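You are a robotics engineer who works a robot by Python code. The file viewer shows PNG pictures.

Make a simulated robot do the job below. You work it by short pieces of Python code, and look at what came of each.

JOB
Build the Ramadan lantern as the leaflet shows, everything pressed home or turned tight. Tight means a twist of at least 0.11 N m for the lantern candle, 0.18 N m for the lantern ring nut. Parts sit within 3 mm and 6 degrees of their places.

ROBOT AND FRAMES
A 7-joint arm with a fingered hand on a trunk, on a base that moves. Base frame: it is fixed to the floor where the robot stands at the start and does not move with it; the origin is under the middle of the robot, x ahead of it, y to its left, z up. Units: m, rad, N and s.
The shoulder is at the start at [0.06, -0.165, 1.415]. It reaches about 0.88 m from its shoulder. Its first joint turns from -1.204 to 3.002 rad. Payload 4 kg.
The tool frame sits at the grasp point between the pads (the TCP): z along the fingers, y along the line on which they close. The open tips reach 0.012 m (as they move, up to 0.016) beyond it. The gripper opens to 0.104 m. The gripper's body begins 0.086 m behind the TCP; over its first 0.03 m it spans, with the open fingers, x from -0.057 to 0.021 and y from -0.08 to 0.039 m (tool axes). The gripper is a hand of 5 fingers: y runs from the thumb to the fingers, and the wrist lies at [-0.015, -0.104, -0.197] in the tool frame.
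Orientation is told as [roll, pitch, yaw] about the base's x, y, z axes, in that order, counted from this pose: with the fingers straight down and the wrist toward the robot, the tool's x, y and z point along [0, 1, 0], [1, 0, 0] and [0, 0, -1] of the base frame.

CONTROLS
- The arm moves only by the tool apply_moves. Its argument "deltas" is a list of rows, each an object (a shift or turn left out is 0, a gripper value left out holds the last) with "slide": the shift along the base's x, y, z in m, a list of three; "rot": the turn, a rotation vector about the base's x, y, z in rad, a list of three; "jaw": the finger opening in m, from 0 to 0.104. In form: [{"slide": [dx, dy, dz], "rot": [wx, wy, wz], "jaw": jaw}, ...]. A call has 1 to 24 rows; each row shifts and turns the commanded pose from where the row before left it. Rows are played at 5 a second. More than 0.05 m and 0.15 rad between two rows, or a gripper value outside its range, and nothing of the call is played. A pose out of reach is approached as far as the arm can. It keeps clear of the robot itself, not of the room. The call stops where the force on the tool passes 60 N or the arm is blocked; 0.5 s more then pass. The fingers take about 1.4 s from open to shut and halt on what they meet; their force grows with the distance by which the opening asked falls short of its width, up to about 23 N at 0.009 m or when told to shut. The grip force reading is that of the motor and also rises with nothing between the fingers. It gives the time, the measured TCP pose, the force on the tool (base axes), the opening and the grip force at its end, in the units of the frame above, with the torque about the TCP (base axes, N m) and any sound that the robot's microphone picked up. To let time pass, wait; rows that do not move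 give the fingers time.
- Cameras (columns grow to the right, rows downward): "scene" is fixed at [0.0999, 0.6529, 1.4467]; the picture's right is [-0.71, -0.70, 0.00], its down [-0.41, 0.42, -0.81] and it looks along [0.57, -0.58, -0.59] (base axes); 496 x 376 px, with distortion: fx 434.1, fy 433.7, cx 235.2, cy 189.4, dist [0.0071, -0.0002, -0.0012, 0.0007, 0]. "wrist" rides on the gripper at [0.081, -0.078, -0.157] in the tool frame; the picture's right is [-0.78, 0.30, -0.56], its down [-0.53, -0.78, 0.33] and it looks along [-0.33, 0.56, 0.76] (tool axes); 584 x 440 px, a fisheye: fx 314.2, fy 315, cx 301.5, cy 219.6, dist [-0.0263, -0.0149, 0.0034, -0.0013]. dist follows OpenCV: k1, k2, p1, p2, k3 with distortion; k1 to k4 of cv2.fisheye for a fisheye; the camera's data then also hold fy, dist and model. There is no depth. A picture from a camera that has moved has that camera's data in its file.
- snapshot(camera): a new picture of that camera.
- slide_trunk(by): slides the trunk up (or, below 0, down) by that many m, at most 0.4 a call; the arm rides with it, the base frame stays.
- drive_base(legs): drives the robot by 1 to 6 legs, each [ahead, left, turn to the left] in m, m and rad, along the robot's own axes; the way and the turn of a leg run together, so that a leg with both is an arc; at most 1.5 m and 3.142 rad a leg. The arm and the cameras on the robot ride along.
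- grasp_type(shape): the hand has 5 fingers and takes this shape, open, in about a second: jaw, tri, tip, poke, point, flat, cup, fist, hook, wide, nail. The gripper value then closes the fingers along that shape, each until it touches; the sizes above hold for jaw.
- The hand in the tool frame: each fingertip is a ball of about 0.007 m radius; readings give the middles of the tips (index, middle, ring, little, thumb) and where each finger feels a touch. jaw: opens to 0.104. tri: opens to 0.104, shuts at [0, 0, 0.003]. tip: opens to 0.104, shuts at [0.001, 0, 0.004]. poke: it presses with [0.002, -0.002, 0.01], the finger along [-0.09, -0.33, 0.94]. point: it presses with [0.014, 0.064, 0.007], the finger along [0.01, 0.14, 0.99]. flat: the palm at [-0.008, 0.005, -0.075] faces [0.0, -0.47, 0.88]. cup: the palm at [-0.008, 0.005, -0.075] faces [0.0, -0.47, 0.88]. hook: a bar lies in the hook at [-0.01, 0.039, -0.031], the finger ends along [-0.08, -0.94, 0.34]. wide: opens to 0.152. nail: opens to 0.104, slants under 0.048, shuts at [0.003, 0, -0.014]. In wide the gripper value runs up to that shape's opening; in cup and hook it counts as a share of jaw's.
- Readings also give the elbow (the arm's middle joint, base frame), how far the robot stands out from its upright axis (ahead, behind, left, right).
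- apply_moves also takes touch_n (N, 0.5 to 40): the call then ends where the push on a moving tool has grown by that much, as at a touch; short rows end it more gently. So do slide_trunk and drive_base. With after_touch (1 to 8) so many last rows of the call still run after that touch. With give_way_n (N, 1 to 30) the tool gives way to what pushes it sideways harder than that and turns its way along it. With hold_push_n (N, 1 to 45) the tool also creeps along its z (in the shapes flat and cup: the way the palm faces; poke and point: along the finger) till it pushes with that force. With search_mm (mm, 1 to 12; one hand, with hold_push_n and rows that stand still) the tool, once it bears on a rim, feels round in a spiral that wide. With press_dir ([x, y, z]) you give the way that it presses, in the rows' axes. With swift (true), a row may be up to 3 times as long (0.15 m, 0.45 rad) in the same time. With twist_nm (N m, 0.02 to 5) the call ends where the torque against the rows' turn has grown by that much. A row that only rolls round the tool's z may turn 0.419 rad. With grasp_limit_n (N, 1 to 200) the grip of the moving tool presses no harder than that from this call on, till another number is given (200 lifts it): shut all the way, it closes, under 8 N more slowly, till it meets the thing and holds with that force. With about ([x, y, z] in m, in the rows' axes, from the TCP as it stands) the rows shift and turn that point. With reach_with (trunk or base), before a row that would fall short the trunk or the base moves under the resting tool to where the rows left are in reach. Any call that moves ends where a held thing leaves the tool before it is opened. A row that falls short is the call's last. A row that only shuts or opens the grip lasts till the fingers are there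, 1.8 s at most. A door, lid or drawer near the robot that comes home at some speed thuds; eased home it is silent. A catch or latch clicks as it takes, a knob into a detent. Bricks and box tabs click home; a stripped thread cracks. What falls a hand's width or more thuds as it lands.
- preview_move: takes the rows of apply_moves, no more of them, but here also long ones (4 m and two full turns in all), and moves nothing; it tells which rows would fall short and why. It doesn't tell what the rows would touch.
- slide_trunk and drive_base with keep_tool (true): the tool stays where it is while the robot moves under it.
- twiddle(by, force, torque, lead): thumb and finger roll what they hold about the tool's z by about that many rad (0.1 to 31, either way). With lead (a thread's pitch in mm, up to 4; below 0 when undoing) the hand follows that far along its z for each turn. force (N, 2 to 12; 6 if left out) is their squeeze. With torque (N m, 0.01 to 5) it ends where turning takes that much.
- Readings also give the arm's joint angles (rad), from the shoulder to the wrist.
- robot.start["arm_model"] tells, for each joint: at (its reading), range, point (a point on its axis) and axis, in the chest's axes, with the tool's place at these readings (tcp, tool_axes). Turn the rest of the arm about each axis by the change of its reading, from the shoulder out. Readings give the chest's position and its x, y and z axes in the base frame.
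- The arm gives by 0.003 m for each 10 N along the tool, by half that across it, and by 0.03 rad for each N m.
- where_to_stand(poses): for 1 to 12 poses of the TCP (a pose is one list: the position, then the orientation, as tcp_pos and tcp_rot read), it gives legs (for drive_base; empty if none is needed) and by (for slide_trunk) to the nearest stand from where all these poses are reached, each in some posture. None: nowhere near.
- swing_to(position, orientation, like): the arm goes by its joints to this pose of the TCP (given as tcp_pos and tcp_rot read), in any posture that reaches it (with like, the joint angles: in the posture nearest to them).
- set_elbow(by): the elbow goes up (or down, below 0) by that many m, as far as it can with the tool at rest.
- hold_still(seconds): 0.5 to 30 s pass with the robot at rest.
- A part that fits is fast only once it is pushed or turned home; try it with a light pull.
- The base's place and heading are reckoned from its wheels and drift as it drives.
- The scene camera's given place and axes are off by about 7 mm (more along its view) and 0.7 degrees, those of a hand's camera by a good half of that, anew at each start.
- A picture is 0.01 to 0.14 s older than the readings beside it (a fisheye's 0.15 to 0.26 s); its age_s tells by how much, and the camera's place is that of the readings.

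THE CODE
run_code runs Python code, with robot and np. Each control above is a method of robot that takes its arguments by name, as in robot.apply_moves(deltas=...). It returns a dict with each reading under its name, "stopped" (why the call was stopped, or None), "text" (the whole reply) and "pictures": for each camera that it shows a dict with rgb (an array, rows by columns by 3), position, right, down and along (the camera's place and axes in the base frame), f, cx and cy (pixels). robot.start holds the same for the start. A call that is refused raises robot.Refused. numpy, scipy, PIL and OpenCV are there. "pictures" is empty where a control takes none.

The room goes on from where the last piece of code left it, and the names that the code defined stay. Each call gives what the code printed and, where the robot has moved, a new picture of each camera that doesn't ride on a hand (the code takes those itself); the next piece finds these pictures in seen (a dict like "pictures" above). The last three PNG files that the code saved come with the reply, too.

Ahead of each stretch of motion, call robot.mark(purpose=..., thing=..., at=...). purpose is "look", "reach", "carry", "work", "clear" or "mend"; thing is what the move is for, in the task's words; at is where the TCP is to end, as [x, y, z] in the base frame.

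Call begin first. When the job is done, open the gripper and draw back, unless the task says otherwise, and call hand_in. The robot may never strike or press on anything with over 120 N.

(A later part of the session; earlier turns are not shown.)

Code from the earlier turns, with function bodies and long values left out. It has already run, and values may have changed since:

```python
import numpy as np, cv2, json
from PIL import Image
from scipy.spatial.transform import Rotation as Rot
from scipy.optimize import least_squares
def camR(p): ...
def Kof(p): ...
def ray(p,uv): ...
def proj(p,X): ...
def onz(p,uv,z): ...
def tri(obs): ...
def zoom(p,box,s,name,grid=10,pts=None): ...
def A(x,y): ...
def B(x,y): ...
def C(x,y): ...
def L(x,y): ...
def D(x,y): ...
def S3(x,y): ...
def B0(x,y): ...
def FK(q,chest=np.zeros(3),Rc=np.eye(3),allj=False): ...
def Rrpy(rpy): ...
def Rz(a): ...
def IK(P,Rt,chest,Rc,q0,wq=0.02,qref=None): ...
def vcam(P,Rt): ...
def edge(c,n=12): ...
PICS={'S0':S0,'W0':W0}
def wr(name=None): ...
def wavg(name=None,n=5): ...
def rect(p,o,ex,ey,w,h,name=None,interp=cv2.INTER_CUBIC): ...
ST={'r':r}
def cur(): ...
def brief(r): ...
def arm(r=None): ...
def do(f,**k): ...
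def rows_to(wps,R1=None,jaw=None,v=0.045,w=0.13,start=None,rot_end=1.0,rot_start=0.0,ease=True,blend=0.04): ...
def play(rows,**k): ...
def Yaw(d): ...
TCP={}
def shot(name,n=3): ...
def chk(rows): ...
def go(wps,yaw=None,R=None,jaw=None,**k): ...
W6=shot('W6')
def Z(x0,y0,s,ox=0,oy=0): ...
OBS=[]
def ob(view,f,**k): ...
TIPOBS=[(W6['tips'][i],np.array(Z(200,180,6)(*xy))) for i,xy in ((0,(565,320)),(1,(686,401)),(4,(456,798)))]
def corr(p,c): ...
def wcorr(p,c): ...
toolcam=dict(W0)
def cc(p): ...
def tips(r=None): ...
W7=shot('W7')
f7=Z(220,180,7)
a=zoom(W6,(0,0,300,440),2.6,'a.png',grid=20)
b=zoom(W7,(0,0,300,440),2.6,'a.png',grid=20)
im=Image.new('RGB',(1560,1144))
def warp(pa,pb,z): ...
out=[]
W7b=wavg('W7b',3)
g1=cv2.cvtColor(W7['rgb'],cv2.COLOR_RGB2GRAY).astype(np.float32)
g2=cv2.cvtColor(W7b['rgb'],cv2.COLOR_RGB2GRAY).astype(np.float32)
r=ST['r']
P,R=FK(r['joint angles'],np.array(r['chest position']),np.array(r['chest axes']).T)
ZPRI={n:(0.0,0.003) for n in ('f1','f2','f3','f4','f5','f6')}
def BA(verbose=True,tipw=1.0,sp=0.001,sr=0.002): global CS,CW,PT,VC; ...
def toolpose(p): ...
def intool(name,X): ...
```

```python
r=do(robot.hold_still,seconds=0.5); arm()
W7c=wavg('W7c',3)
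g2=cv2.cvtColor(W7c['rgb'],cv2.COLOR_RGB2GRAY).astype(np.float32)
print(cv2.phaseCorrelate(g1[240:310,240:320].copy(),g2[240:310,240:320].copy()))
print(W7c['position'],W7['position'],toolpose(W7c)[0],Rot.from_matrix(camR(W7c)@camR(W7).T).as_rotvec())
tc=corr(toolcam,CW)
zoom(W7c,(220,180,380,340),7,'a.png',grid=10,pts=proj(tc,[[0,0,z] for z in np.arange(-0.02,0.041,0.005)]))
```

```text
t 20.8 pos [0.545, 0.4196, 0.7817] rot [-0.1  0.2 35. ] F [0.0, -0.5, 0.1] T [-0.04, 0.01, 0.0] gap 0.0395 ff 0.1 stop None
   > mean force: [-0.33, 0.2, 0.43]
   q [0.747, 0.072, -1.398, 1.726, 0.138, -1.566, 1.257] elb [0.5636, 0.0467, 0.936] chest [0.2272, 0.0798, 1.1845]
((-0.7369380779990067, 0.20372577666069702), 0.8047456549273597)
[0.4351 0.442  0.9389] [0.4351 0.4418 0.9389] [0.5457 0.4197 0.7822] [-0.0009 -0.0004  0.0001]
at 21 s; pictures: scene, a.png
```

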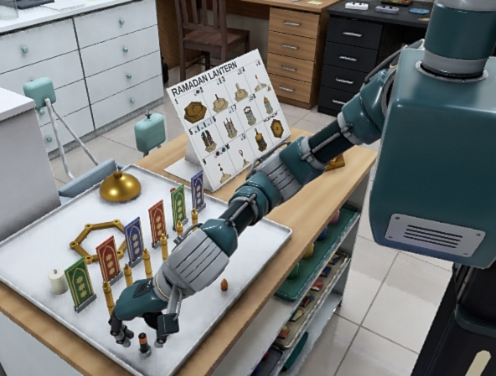

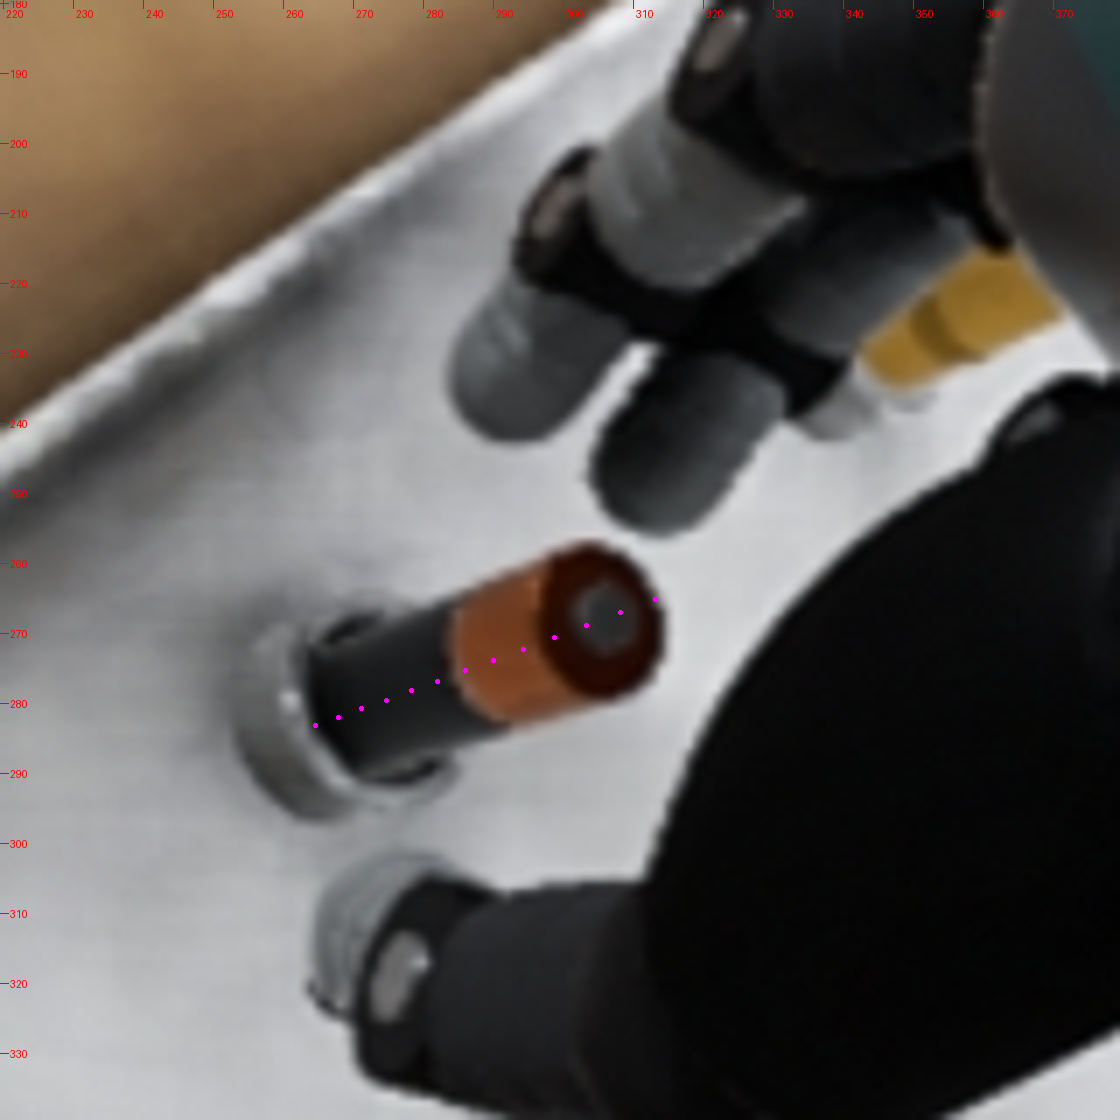

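```python
def shot(name,n=3,wait=0.5):
    if wait: ST['r']=robot.hold_still(seconds=wait)
    p=wavg(name,n); TCP[name]=cur(); p['tips']=np.array(ST['r']['fingertips']); return p
r=do(robot.apply_moves,deltas=[{'jaw':0.0}],grasp_limit_n=15); tips()
robot.mark(purpose='carry',thing='battery',at=[0.727,-0.376,0.80])
P,R=cur()
if r['finger_gap']>0.007:
    r=go([P+[0,0,0.03]],v=0.015); tips()
    W8=shot('W8'); zoom(W8,(220,200,360,340),8,'a.png',grid=10,pts=proj(tc,[[0,0,z] for z in np.arange(-0.02,0.041,0.005)]))
```

```text
t 22.5 pos [0.5446, 0.4196, 0.7815] rot [-0.1  0.2 35. ] F [0.2, 0.5, 0.2] T [0.02, -0.01, -0.04] gap 0.0062 ff 10.5 stop None
   > mean force: [0.23, 0.01, 0.06]
   > touch: [[0.0059, 0.0064, 0.0045], [-0.0035, 0.0057, 0.0042], -, -, [0.0, -0.0051, 0.0037]]
   > joints allow a turn about the tool's z of: [0.698, -3.491]
   tips [[0.0087, 0.0115, 0.0036], [-0.0096, 0.007, 0.0045], [-0.0253, -0.0063, -0.0556], [-0.0359, -0.0079, -0.0622], [-0.0002, -0.0115, 0.0023]]
at 22 s; pictures: scene
```

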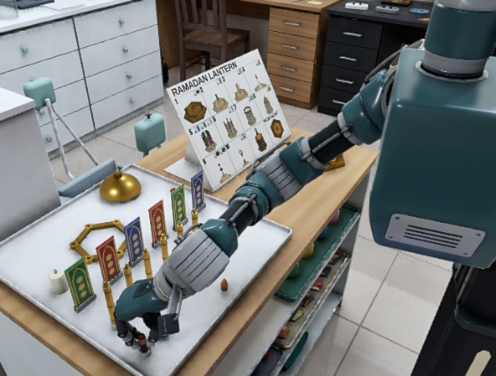

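```python
P,R=cur()
r=go([P+[0,0,0.14],[0.69,0.17,0.925],[0.745,-0.03,0.92],[0.727,-0.376,0.89],[0.727,-0.376,0.84]],yaw=-30,rot_start=0.12,rot_end=0.92,blend=0.06); tips(); arm()
W8=shot('W8'); zoom(W8,(130,160,390,420),5.5,'a.png',grid=10,pts=proj(cc(W8),[PT[k] for k in('ctr','s0','s5','s4')]))
```

```text
t 27.9 pos [0.7268, -0.3803, 0.839] rot [ -0.1  -0.1 -30. ] F [0.1, -0.8, -0.4] T [-0.01, -0.03, -0.02] gap 0.0034 ff 10.8 stop None
   > touch: [[0.0071, 0.0109, 0.0025], [-0.0037, 0.0055, 0.0018], -, -, [0.0004, -0.0013, 0.0029]]
   > joints allow a turn about the tool's z of: [2.443, -6.283]
   tips [[0.0091, 0.0132, 0.0038], [-0.0093, 0.0044, 0.0032], [-0.0252, -0.0047, -0.0663], [-0.0379, -0.0054, -0.0701], [-0.0011, -0.0063, 0.002]]
   q [0.658, 1.977, -1.52, 1.859, 0.585, -0.48, 1.747] elb [0.4173, -0.3679, 1.2767] chest [0.2283, 0.0741, 1.1843]
at 28 s; pictures: scene, a.png
```

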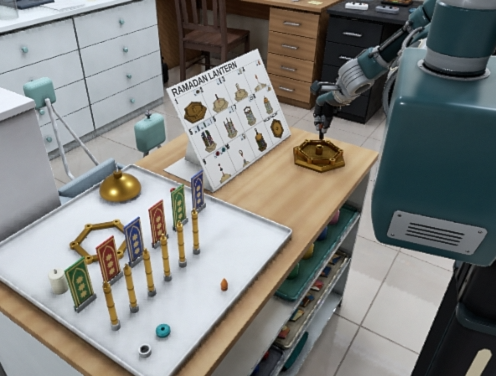

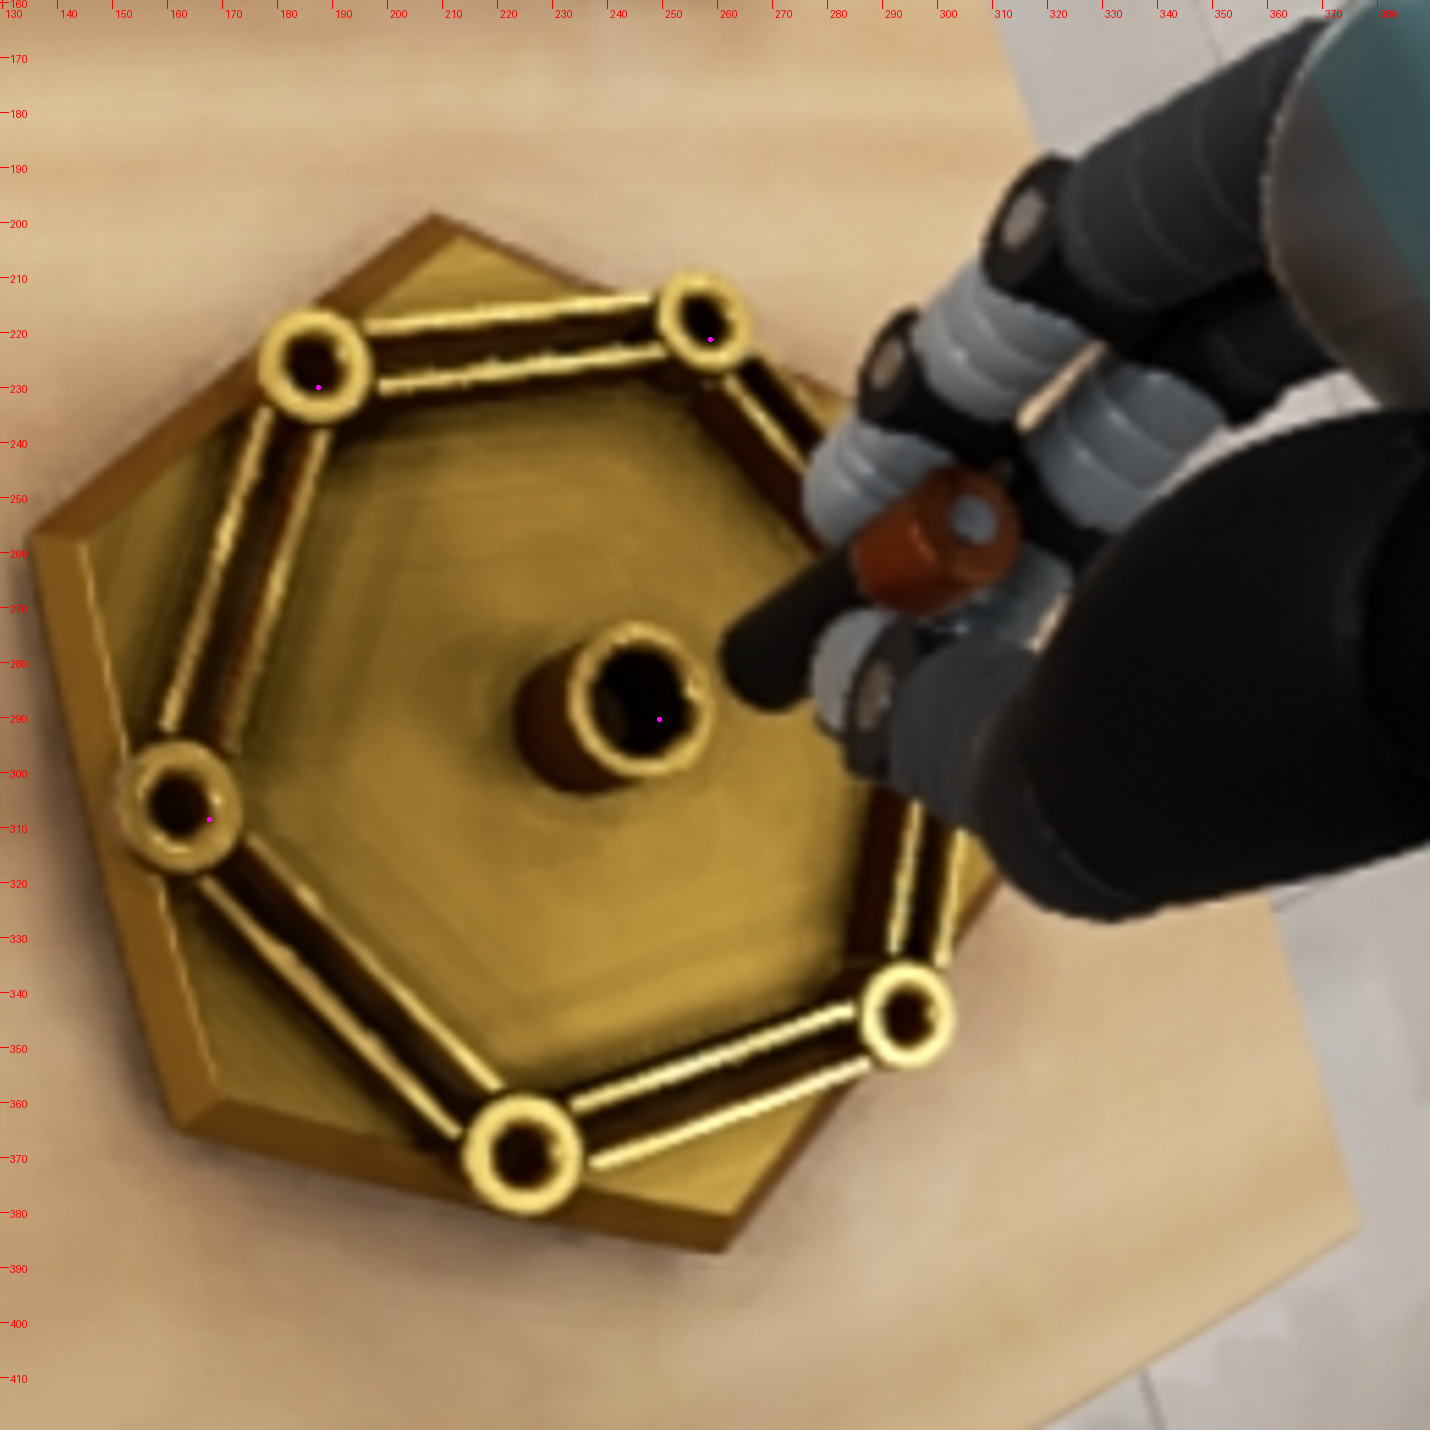

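```python
f8=Z(130,160,5.5)
ob('W8',f8,s5=(315,365),s0=(704,319),s4=(180,806),s3=(524,1154),s2=(907,1014),ctr=(641,699))
OBS[:]=[o for o in OBS if o[1]!='f3']
BA(['ctr','s0','s1','s2','s3','s4','s5','batt','tc','r0','r1','r2','r3','r4','r5'])
tc=corr(toolcam,CW)
zoom(W8,(245,230,335,305),14,'a.png',grid=5)
zoom(seen['scene'],(295,95,350,175),12,'b.png',grid=5)
```

```text
CW [ 0.0026  0.004  -0.0021  0.007   0.003  -0.0013] sd [0.0006 0.0007 0.0017 0.0029 0.0024 0.0019]
CS [-0.0001  0.0016  0.0092  0.0097  0.0101 -0.0042]
cam in tool [ 0.0776 -0.0815 -0.1587]
W0 rms 0.41 [] [-0.0041 -0.0008  0.0004  0.0017  0.0002 -0.006 ]
W2 rms 0.43 [] [ 0.0004 -0.0006 -0.0009  0.      0.0012 -0.    ]
W3 rms 0.16 [] [ 0.0005 -0.0001 -0.      0.0002 -0.0008  0.001 ]
W4 rms 0.24 [] [ 0.      0.0011  0.0001 -0.0004 -0.002  -0.0004]
W5 rms 0.19 [] [-0.0001  0.0004  0.0008 -0.0005  0.      0.0002]
W6 rms 0.44 [('f4', np.float64(1.0))] [ 0.0008  0.0005  0.0011 -0.0043 -0.0017  0.0008]
W7 rms 0.47 [('f4', np.float64(1.1))] [-0.0008 -0.0008 -0.0018  0.0038  0.0017 -0.001 ]
W8 rms 0.07 [] [-0.0007 -0.0003  0.0005 -0.0005  0.0008 -0.0002]
S0 rms 0.27 [] None
tips [array([-0.6, -1.2]), array([-0.1,  0.2]), array([0.8, 0.8])]
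ctr [ 0.729  -0.3748  0.7777]
s0 [ 0.7918 -0.3966  0.7674]
s1 [ 0.7459 -0.4511  0.7593]
s2 [ 0.6787 -0.4191  0.7673]
s3 [ 0.6659 -0.3532  0.7683]
s4 [ 0.7161 -0.3097  0.768 ]
s5 [ 0.7786 -0.3313  0.7683]
batt [0.5455 0.419  0.7934]
tc [0.4218 0.4768 0.7411]
r0 [0.8249 0.3684 0.7536]
r1 [0.8914 0.3687 0.7532]
r2 [0.9232 0.3102 0.7542]
r3 [0.8892 0.2533 0.7546]
r4 [0.824  0.2538 0.7535]
r5 [0.7903 0.3108 0.7542]
at 28 s; pictures: a.png, b.png
```

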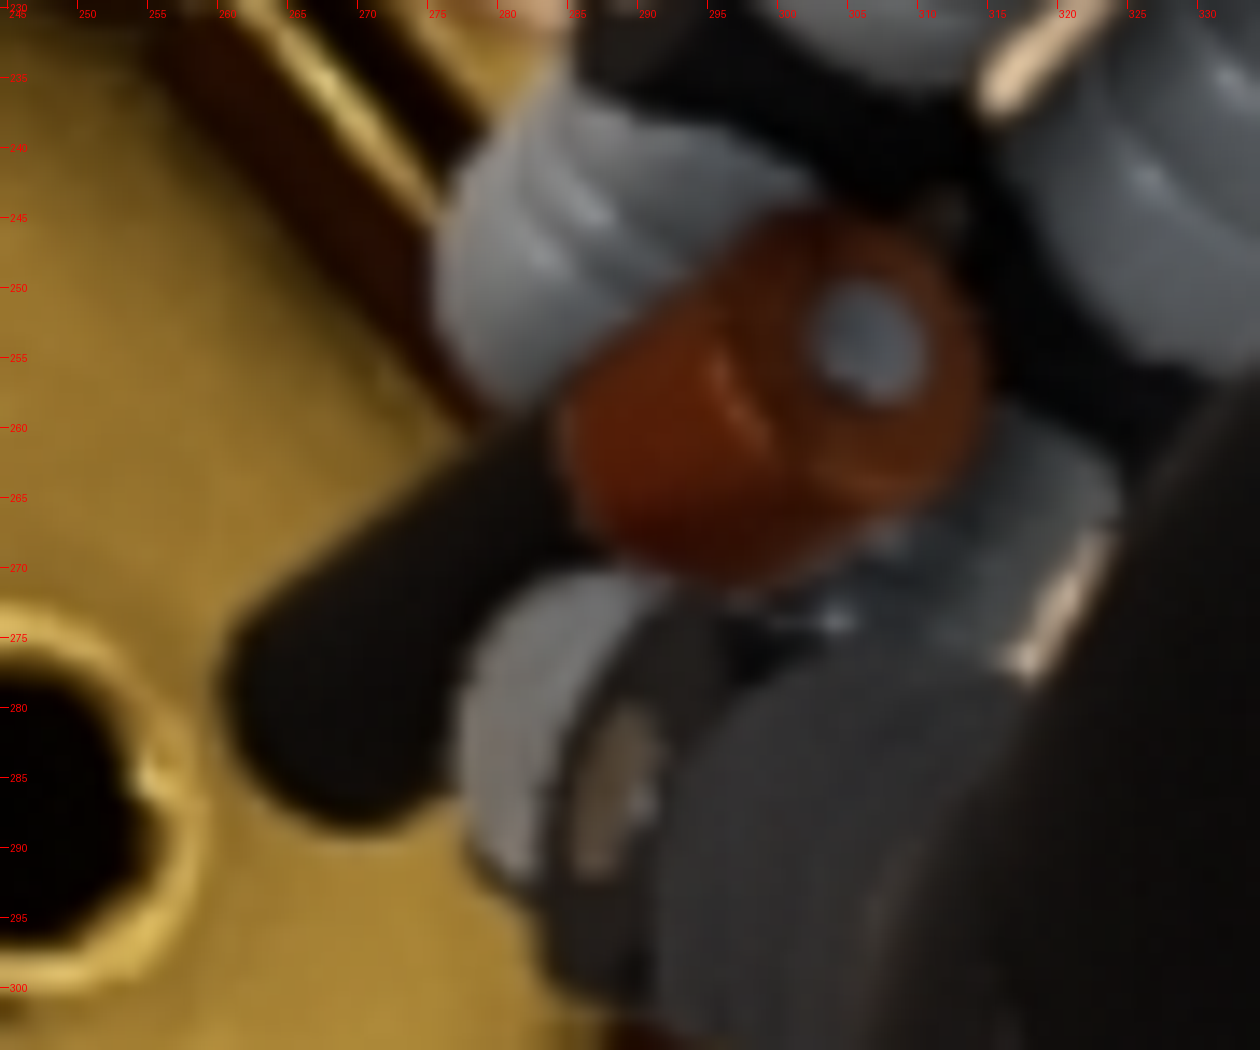

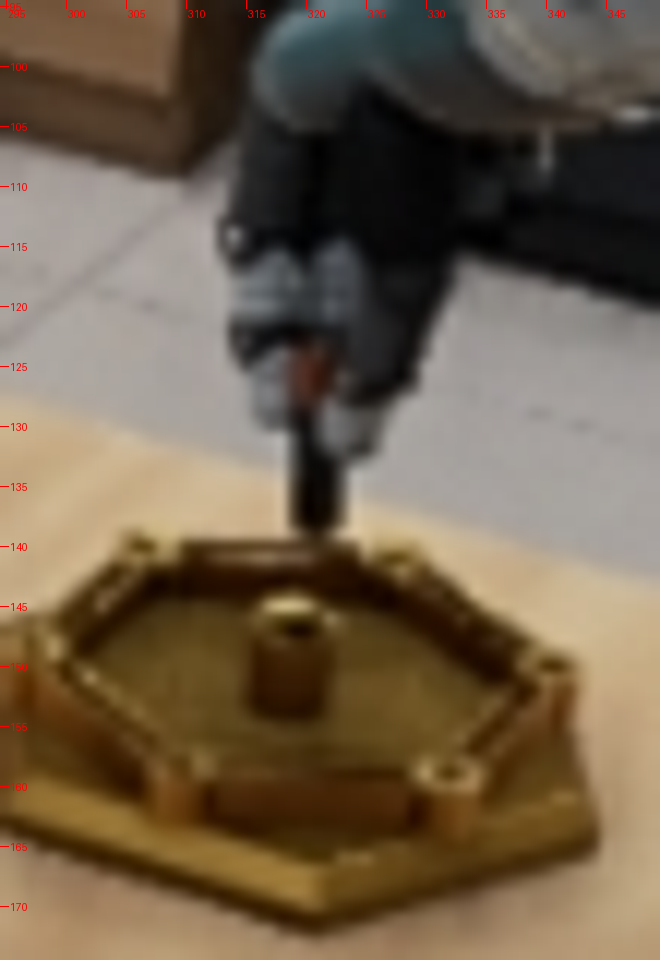

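```python
def sdf_cyl(X,c,ax,r,h0,h1):
    d=X-c; h=d@ax; rad=np.linalg.norm(d-h[...,None]*ax,axis=-1)
    a=rad-r; b=np.maximum(h0-h,h-h1)
    return np.minimum(np.maximum(a,b),0)+np.hypot(np.maximum(a,0),np.maximum(b,0))
def raymin(p,uv,sdf,t0=0.12,t1=0.40):
    d=ray(p,uv).reshape(-1,3); o=np.array(p['position'])
    lo=np.full(len(d),t0); hi=np.full(len(d),t1)
    for it in range(4):
        t=lo[:,None]+(hi-lo)[:,None]*np.linspace(0,1,41); v=sdf(o+d[:,None,:]*t[...,None]); i=v.argmin(1); tb=t[np.arange(len(d)),i]; st=(hi-lo)/40
        lo,hi=tb-st,tb+st
    return v.min(1)
def axis_of(a,b): v=np.array([a,b,1.]); return v/np.linalg.norm(v)
g=Z(245,230,14)
sil=np.array([g(*x) for x in [(240,615),(400,497),(560,385),(680,292),(770,222),(222,690),(250,775),(355,838),(430,812),(800,572),(900,520),(992,375),(950,270),(860,212),(960,470)]])
nub=np.array(g(868,342))
Sx=cc(seen['scene']); P8,R8=cur(); gs=Z(295,95,12)
def fb(x,Lb):
    c=np.array([x[0],x[1],0.003]); ax=axis_of(x[2],x[3]); r_,h0=x[4],x[5]
    e=raymin(tc,sil,lambda X:sdf_cyl(X,c,ax,r_,h0,h0+Lb))/0.0003
    en=(proj(tc,c+ax*(h0-0.0012))-nub)/0.5
    ec=(x[:2]-[0.0023,0.005])/0.0008
    top=proj(Sx,P8+R8@(c+ax*(h0+0.008))); bot=proj(Sx,P8+R8@(c+ax*(h0+Lb-0.002)))
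    es=((bot-top)[0]-(gs(317,520)[0]-gs(310,372)[0]))/0.4
    return np.r_[e,en,ec,es]
for Lb in (0.043,0.047,0.049,0.051):
    s=least_squares(fb,[0.002,0.005,0,0,0.007,-0.015],args=(Lb,),x_scale=[.001,.001,.02,.02,.001,.001],diff_step=1e-4)
    x=s.x; ax=axis_of(x[2],x[3]); print(Lb,x,'cost %.1f'%s.cost,'bottom',np.array([x[0],x[1],0.003])+ax*(x[5]+Lb),'scene',s.fun[-1])
print('socket in tool',intool('W8',PT['ctr']))
```

```text
0.043 [ 0.0024  0.0048 -0.0197 -0.1992  0.0067 -0.0159] cost 7.4 bottom [ 0.0018 -0.0005  0.0296] scene -2.0995422320508794
0.047 [ 0.0023  0.0049 -0.0605 -0.1315  0.0067 -0.0168] cost 4.6 bottom [0.0005 0.0009 0.0329] scene -1.9351933475483918
0.049 [ 0.0023  0.0049 -0.0773 -0.1039  0.0067 -0.0172] cost 4.1 bottom [-0.0002  0.0016  0.0346] scene -1.8494928781014153
0.051 [ 0.0022  0.005  -0.0925 -0.0794  0.0067 -0.0174] cost 4.0 bottom [-0.0009  0.0024  0.0363] scene -1.7570786768824576
socket in tool [ 0.0045 -0.0012  0.0618]
at 28 s; pictures: none, as the robot has not moved
```

```python
print(W8['tips'][[0,1,4]])
def align(R,ax):
    a=R@ax; b=np.array([0,0,-1.]); v=np.cross(a,b); s_=np.linalg.norm(v)
    return R if s_<1e-9 else Rot.from_rotvec(v/s_*np.arctan2(s_,a@b)).as_matrix()@R
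axb=axis_of(-0.07,-0.11); bot=np.array([0.0,0.0014,0.0342])
sock=P8+R8@np.array([0.0045,-0.0012,0.0618]); print(sock)
Rn=align(R8,axb); Pn=sock+[0,0,0.007]-Rn@bot
robot.mark(purpose='carry',thing='battery',at=Pn.tolist())
r=go([Pn],R=Rn,v=0.008,w=0.05)
W9=shot('W9'); tips(); print(cur()[0]-Pn)
def circ(c,ax,r_,n=24):
    u=np.cross(ax,[0,1,0.1]); u/=np.linalg.norm(u); v=np.cross(ax,u); t=np.linspace(0,2*np.pi,n,endpoint=False)
    return np.array(c)+r_*(np.outer(np.cos(t),u)+np.outer(np.sin(t),v))
zoom(W9,(130,160,390,420),5.5,'a.png',grid=10,pts=proj(tc,circ(bot,axb,0.0067)))
zoom(robot.snapshot(camera='scene')['pictures']['scene'],(295,95,350,175),12,'b.png',grid=5)
```

```text
[[ 0.0094  0.0144  0.0037]
 [-0.0093  0.0044  0.0032]
 [-0.0004 -0.005   0.0025]]
[ 0.7299 -0.3755  0.7768]
t 29.4 pos [0.7232, -0.3724, 0.8199] rot [  4.   -6.  -30.1] F [-0.5, 0.5, -0.2] T [-0.02, 0.0, -0.02] gap 0.004 ff 10.4 stop None
   > touch: [[0.007, 0.0112, 0.0036], [-0.005, 0.0056, 0.0021], -, -, [0.001, -0.001, 0.0027]]
   > joints allow a turn about the tool's z of: [2.269, -6.283]
   tips [[0.0094, 0.0144, 0.0037], [-0.0093, 0.0044, 0.0032], [-0.0252, -0.0047, -0.0663], [-0.0379, -0.0054, -0.0701], [-0.0004, -0.005, 0.0025]]
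[-0.0011  0.0026  0.0023]
at 30 s; pictures: scene, a.png, b.png
```

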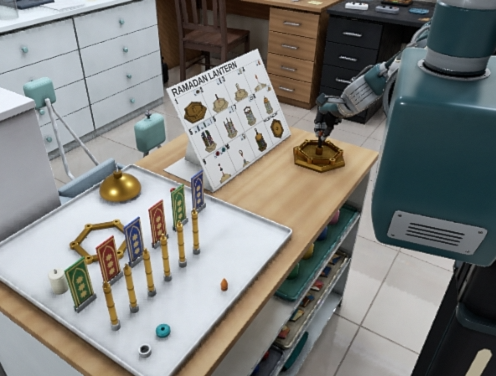

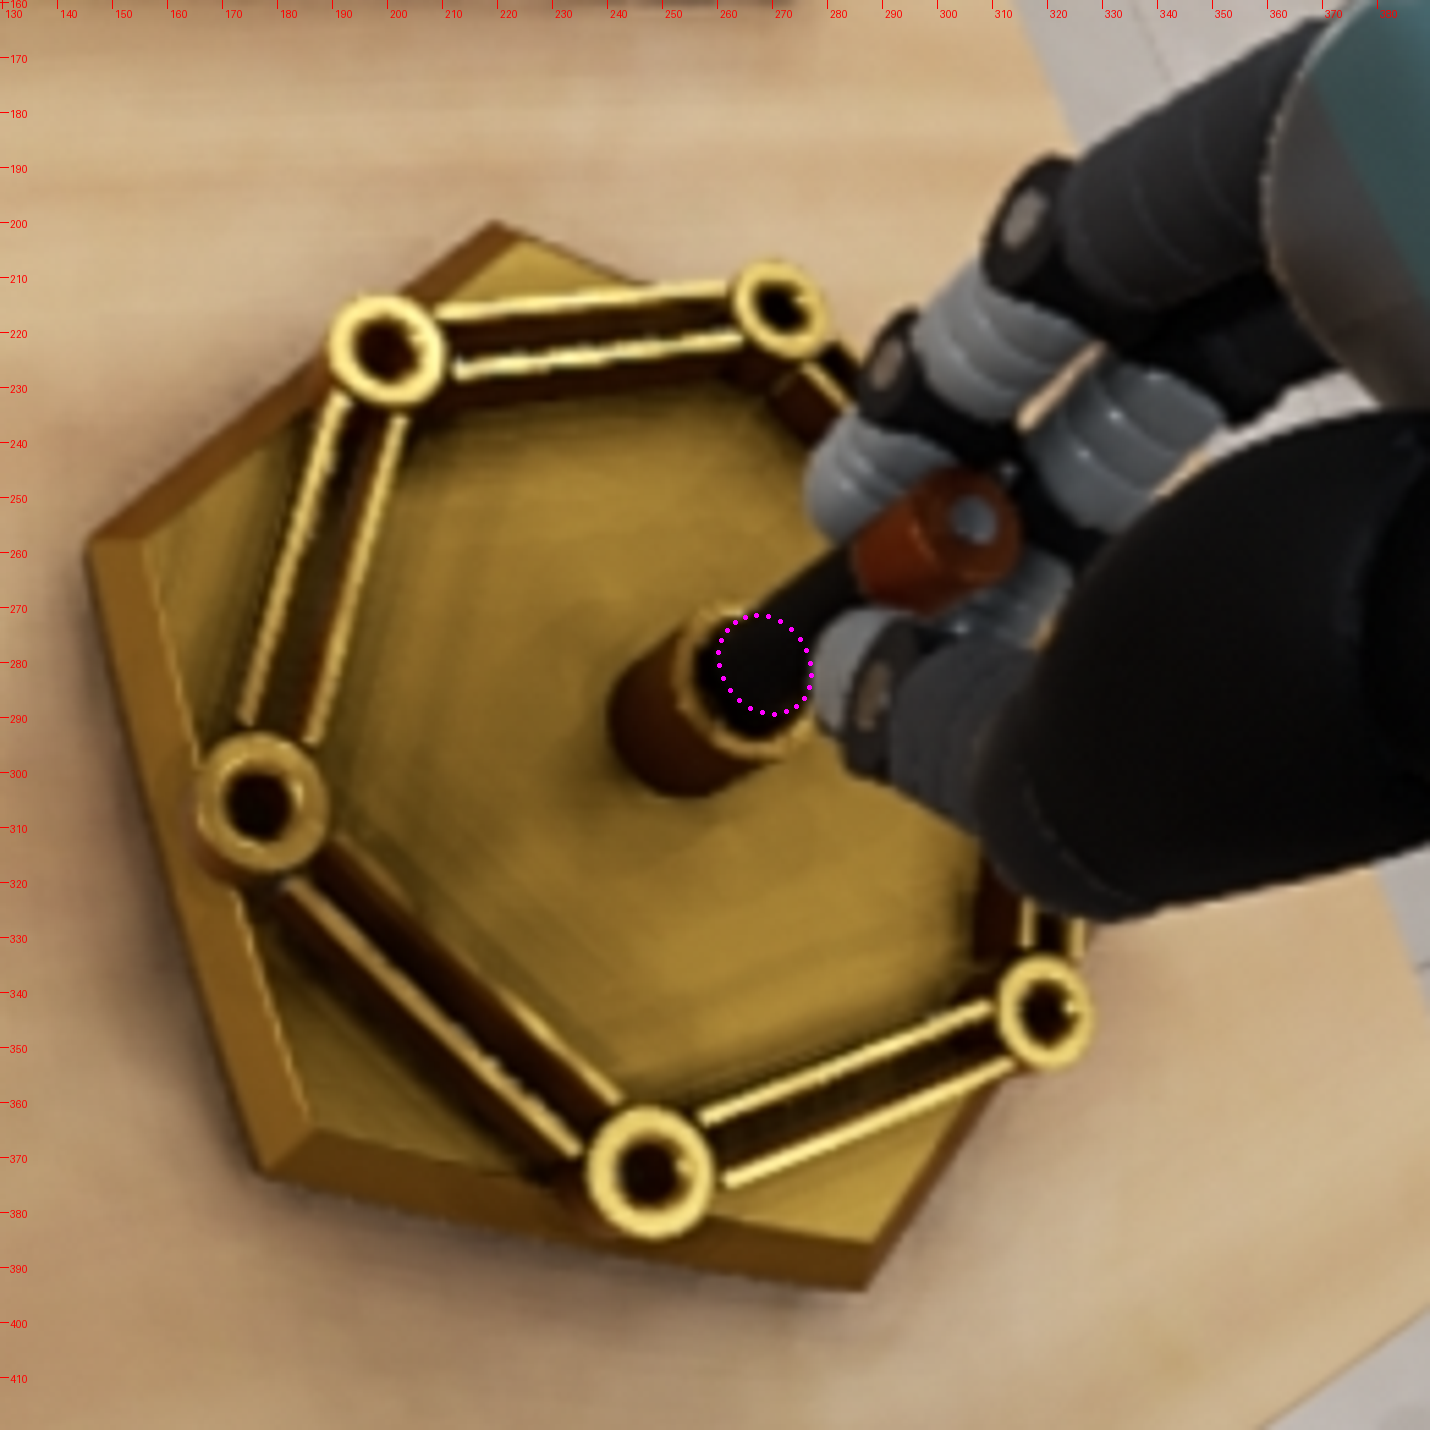

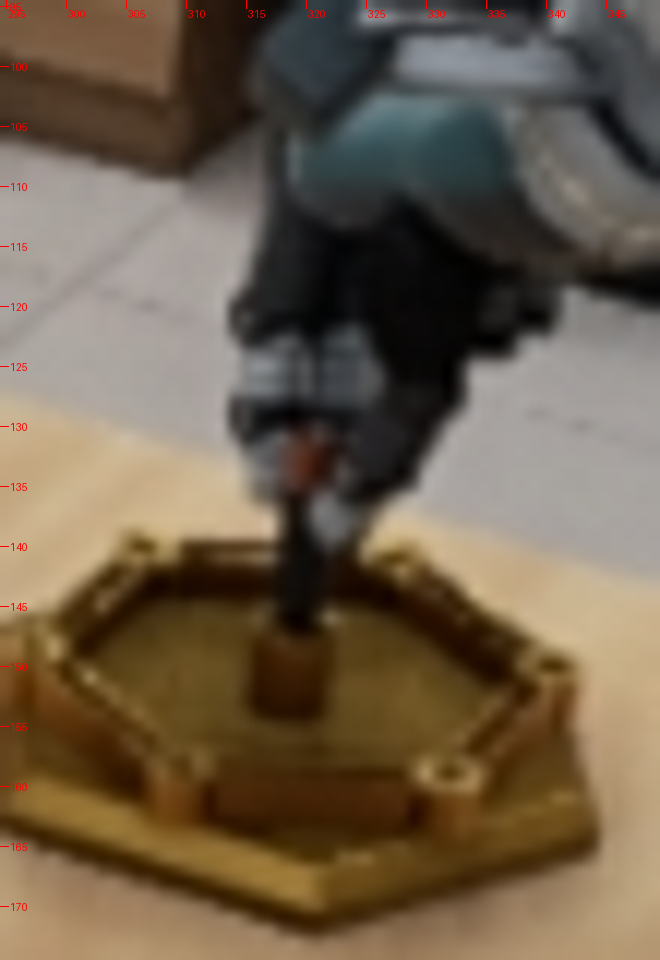

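```python
ob('W9',f8,s5=(387,351),s0=(779,308),s4=(261,803),s3=(650,1171),s2=(1044,1012))
def hexpts(c,a0,Rr): 
    a=a0-np.arange(6)*np.pi/3
    return np.c_[c[0]+Rr*np.cos(a),c[1]+Rr*np.sin(a),np.full(6,c[2])]
def fitbase(p,obs,Rr=None,x0=None):
    def f(x):
        H=hexpts(x[:3],x[3],Rr or x[4]); res=[(proj(p,H[i])-uv) for i,uv in obs.items()]
        return np.r_[np.concatenate(res),0 if Rr else (x[2]-0.768)*1e4, (x[4]-0.066)*1e-3]
    s=least_squares(f,x0 if x0 is not None else [0.729,-0.375,0.768,np.radians(-19),0.066],x_scale=0.001)
    return s.x,np.abs(s.fun).max()
for v in ('W8','W9'):
    o={int(n[1]):uv for vv,n,uv in OBS if vv==v and n[0]=='s'}
    for Rr in (None,0.066):
        x,e=fitbase(cc(PICS[v]),o,Rr); print(v,x[:3],np.degrees(x[3]),x[4],e)
P9,R9=toolpose(W9); print('tool from pic',P9,'reading',cur()[0])
print('battery bottom',P9+R9@bot)
```

```text
W8 [ 0.7296 -0.3742  0.768 ] -18.91424242839305 0.06617341779800419 0.23147633689464442
W8 [ 0.7295 -0.3739  0.7686] -18.914242432800705 0.066 0.2314763318813391
W9 [ 0.7282 -0.3747  0.768 ] -19.040388895529 0.06589649088400198 0.3151268984284741
W9 [ 0.7283 -0.3749  0.7677] -19.040388894371098 0.066 0.3151268994991483
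tool from pic [ 0.7227 -0.3733  0.8185] reading [ 0.7232 -0.3724  0.8199]
battery bottom [ 0.7281 -0.3737  0.7847]
at 30 s; pictures: none, as the robot has not moved
```

```python
robot.mark(purpose='work',thing='battery',at=[0.7232,-0.3735,0.792])
rows=[{'slide':[0.0002,-0.0012,-0.002]}]+[{'slide':[0,0,-0.004]}]*7
r=do(robot.apply_moves,deltas=rows,touch_n=4); tips()
W10=shot('W10'); brief(ST['r']); zoom(W10,(220,200,380,340),8,'a.png',grid=10)
zoom(robot.snapshot(camera='scene')['pictures']['scene'],(295,95,350,175),12,'b.png',grid=5)
```

```text
t 32.3 pos [0.7232, -0.3745, 0.7901] rot [  3.9  -6.3 -30.1] F [-1.0, 0.4, -0.3] T [0.01, 0.0, 0.03] gap 0.0043 ff 12.9 stop stopped in row 8: the force on the tool changed by as much as was asked; the commanded pose now lies on the row's line, as far along as the tool got
   > touch: [[0.0076, 0.0115, 0.003], [-0.0036, 0.0068, 0.0031], -, -, [0.0022, -0.0009, 0.0031]]
   > joints allow a turn about the tool's z of: [2.269, -6.283]
   > stopped in row 8: the force on the tool changed by as much as was asked; the commanded pose now lies on the row's line, as far along as the tool got
   tips [[0.01, 0.0142, 0.0039], [-0.009, 0.0046, 0.0013], [-0.0252, -0.0047, -0.0663], [-0.0379, -0.0054, -0.0701], [-0.0004, -0.005, 0.0025]]
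t 32.8 pos [0.7233, -0.3743, 0.7904] rot [  3.9  -6.3 -30.1] F [-0.9, -0.1, 0.4] T [-0.02, 0.01, 0.0] gap 0.0037 ff 11.0 stop None
   > mean force: [-0.2, 0.02, -0.08]
   > touch: [[0.0081, 0.0096, 0.0023], [-0.0046, 0.0055, 0.0033], -, -, [0.0023, -0.0017, 0.0034]]
at 33 s; pictures: scene, a.png, b.png
```

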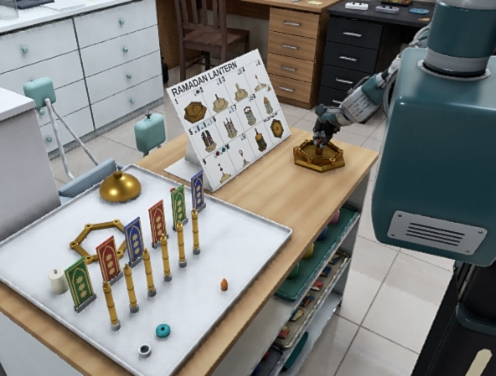

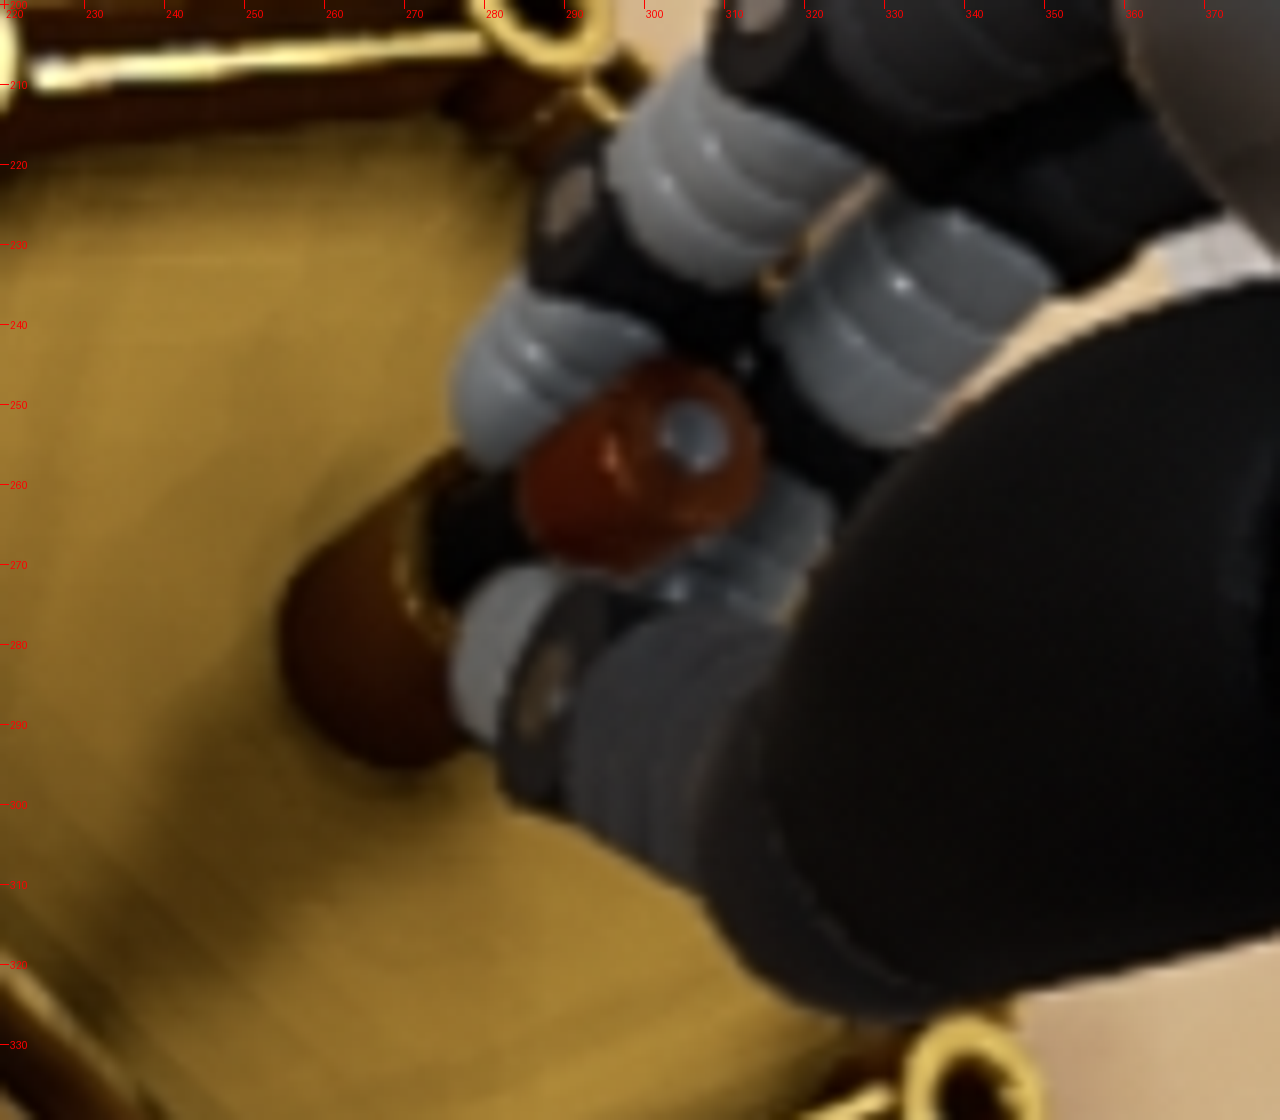

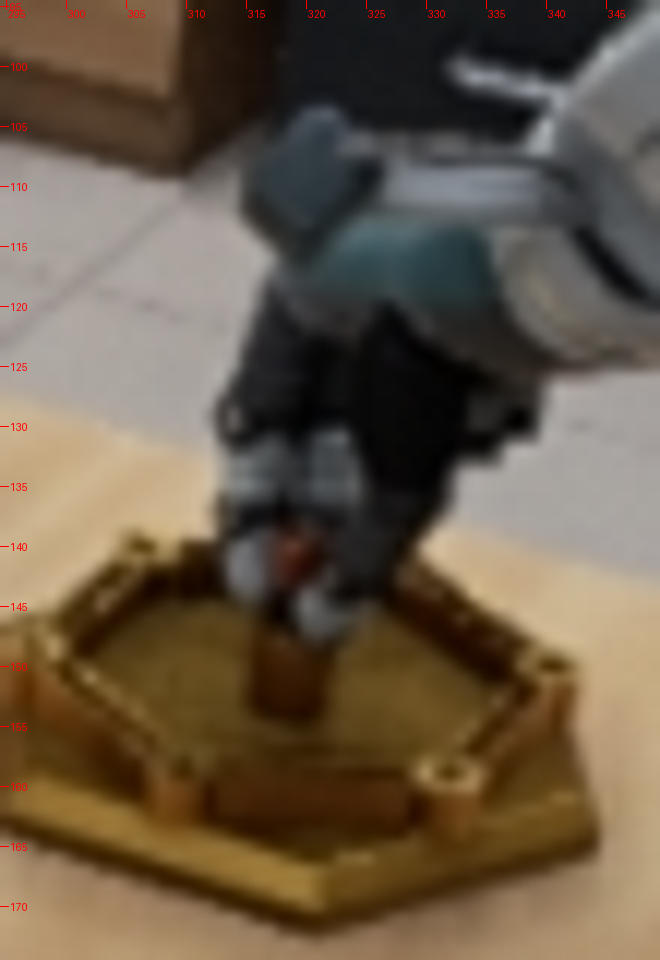

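```python
r=do(robot.apply_moves,deltas=[{}]*8,hold_push_n=8,press_dir=[0,0,-1]); tips()
W11=shot('W11',wait=0); zoom(W11,(220,200,380,340),8,'a.png',grid=10)
```

```text
t 34.7 pos [0.7235, -0.3749, 0.7897] rot [  3.9  -6.5 -30.1] F [-0.5, 1.2, 7.7] T [0.02, 0.02, 0.0] gap 0.0032 ff 15.0 stop None
   > mean force: [-0.28, 0.93, 7.23]
   > touch: [[0.0086, 0.0098, 0.0033], [-0.005, 0.0041, 0.0049], -, -, [0.0016, -0.0017, 0.0034]]
   > joints allow a turn about the tool's z of: [2.269, -6.283]
   tips [[0.0103, 0.0126, 0.0041], [-0.0088, 0.0023, 0.0023], [-0.0252, -0.0047, -0.0663], [-0.0379, -0.0054, -0.0701], [-0.0005, -0.0072, 0.0014]]
at 35 s; pictures: scene, a.png
```

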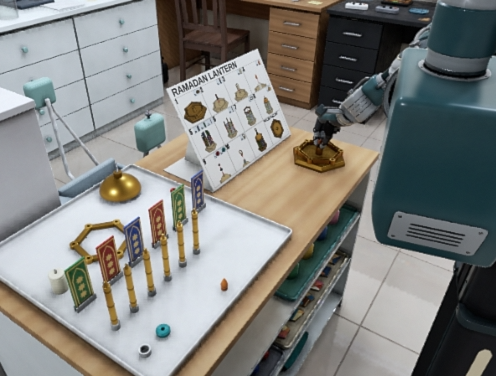

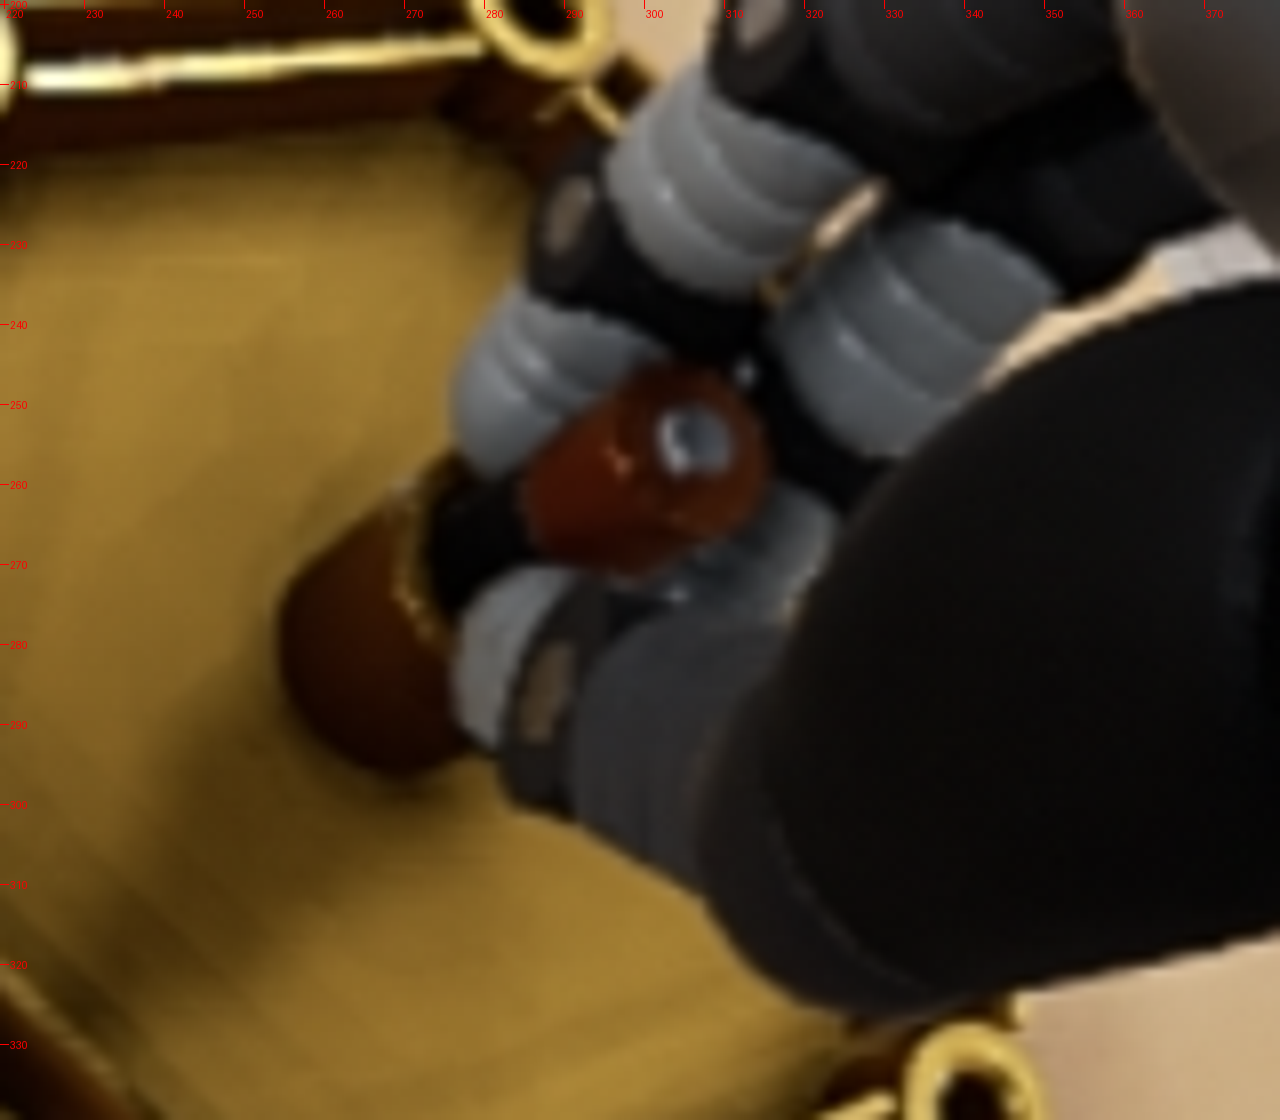

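```python
r=do(robot.apply_moves,deltas=[{'slide':[0,0,0.002]},{'slide':[0,0,0.002]},{},{},{}]); tips()
W12=shot('W12',wait=0); zoom(W12,(220,200,380,340),8,'a.png',grid=10)
```

```text
t 36.5 pos [0.7219, -0.3732, 0.7912] rot [  3.8  -6.2 -30.1] F [-1.0, 0.5, 0.1] T [0.02, 0.0, 0.02] gap 0.0027 ff 10.7 stop None
   > mean force: [-0.19, 0.23, -0.08]
   > touch: [[0.0073, 0.0113, 0.0046], [-0.0048, 0.0057, 0.0022], -, -, [0.0012, -0.0017, 0.0027]]
   > joints allow a turn about the tool's z of: [2.269, -6.283]
   tips [[0.0091, 0.0138, 0.0037], [-0.0097, 0.0037, 0.0033], [-0.0252, -0.0047, -0.0663], [-0.0379, -0.0054, -0.0701], [-0.0002, -0.0065, 0.0029]]
at 36 s; pictures: scene, a.png
```

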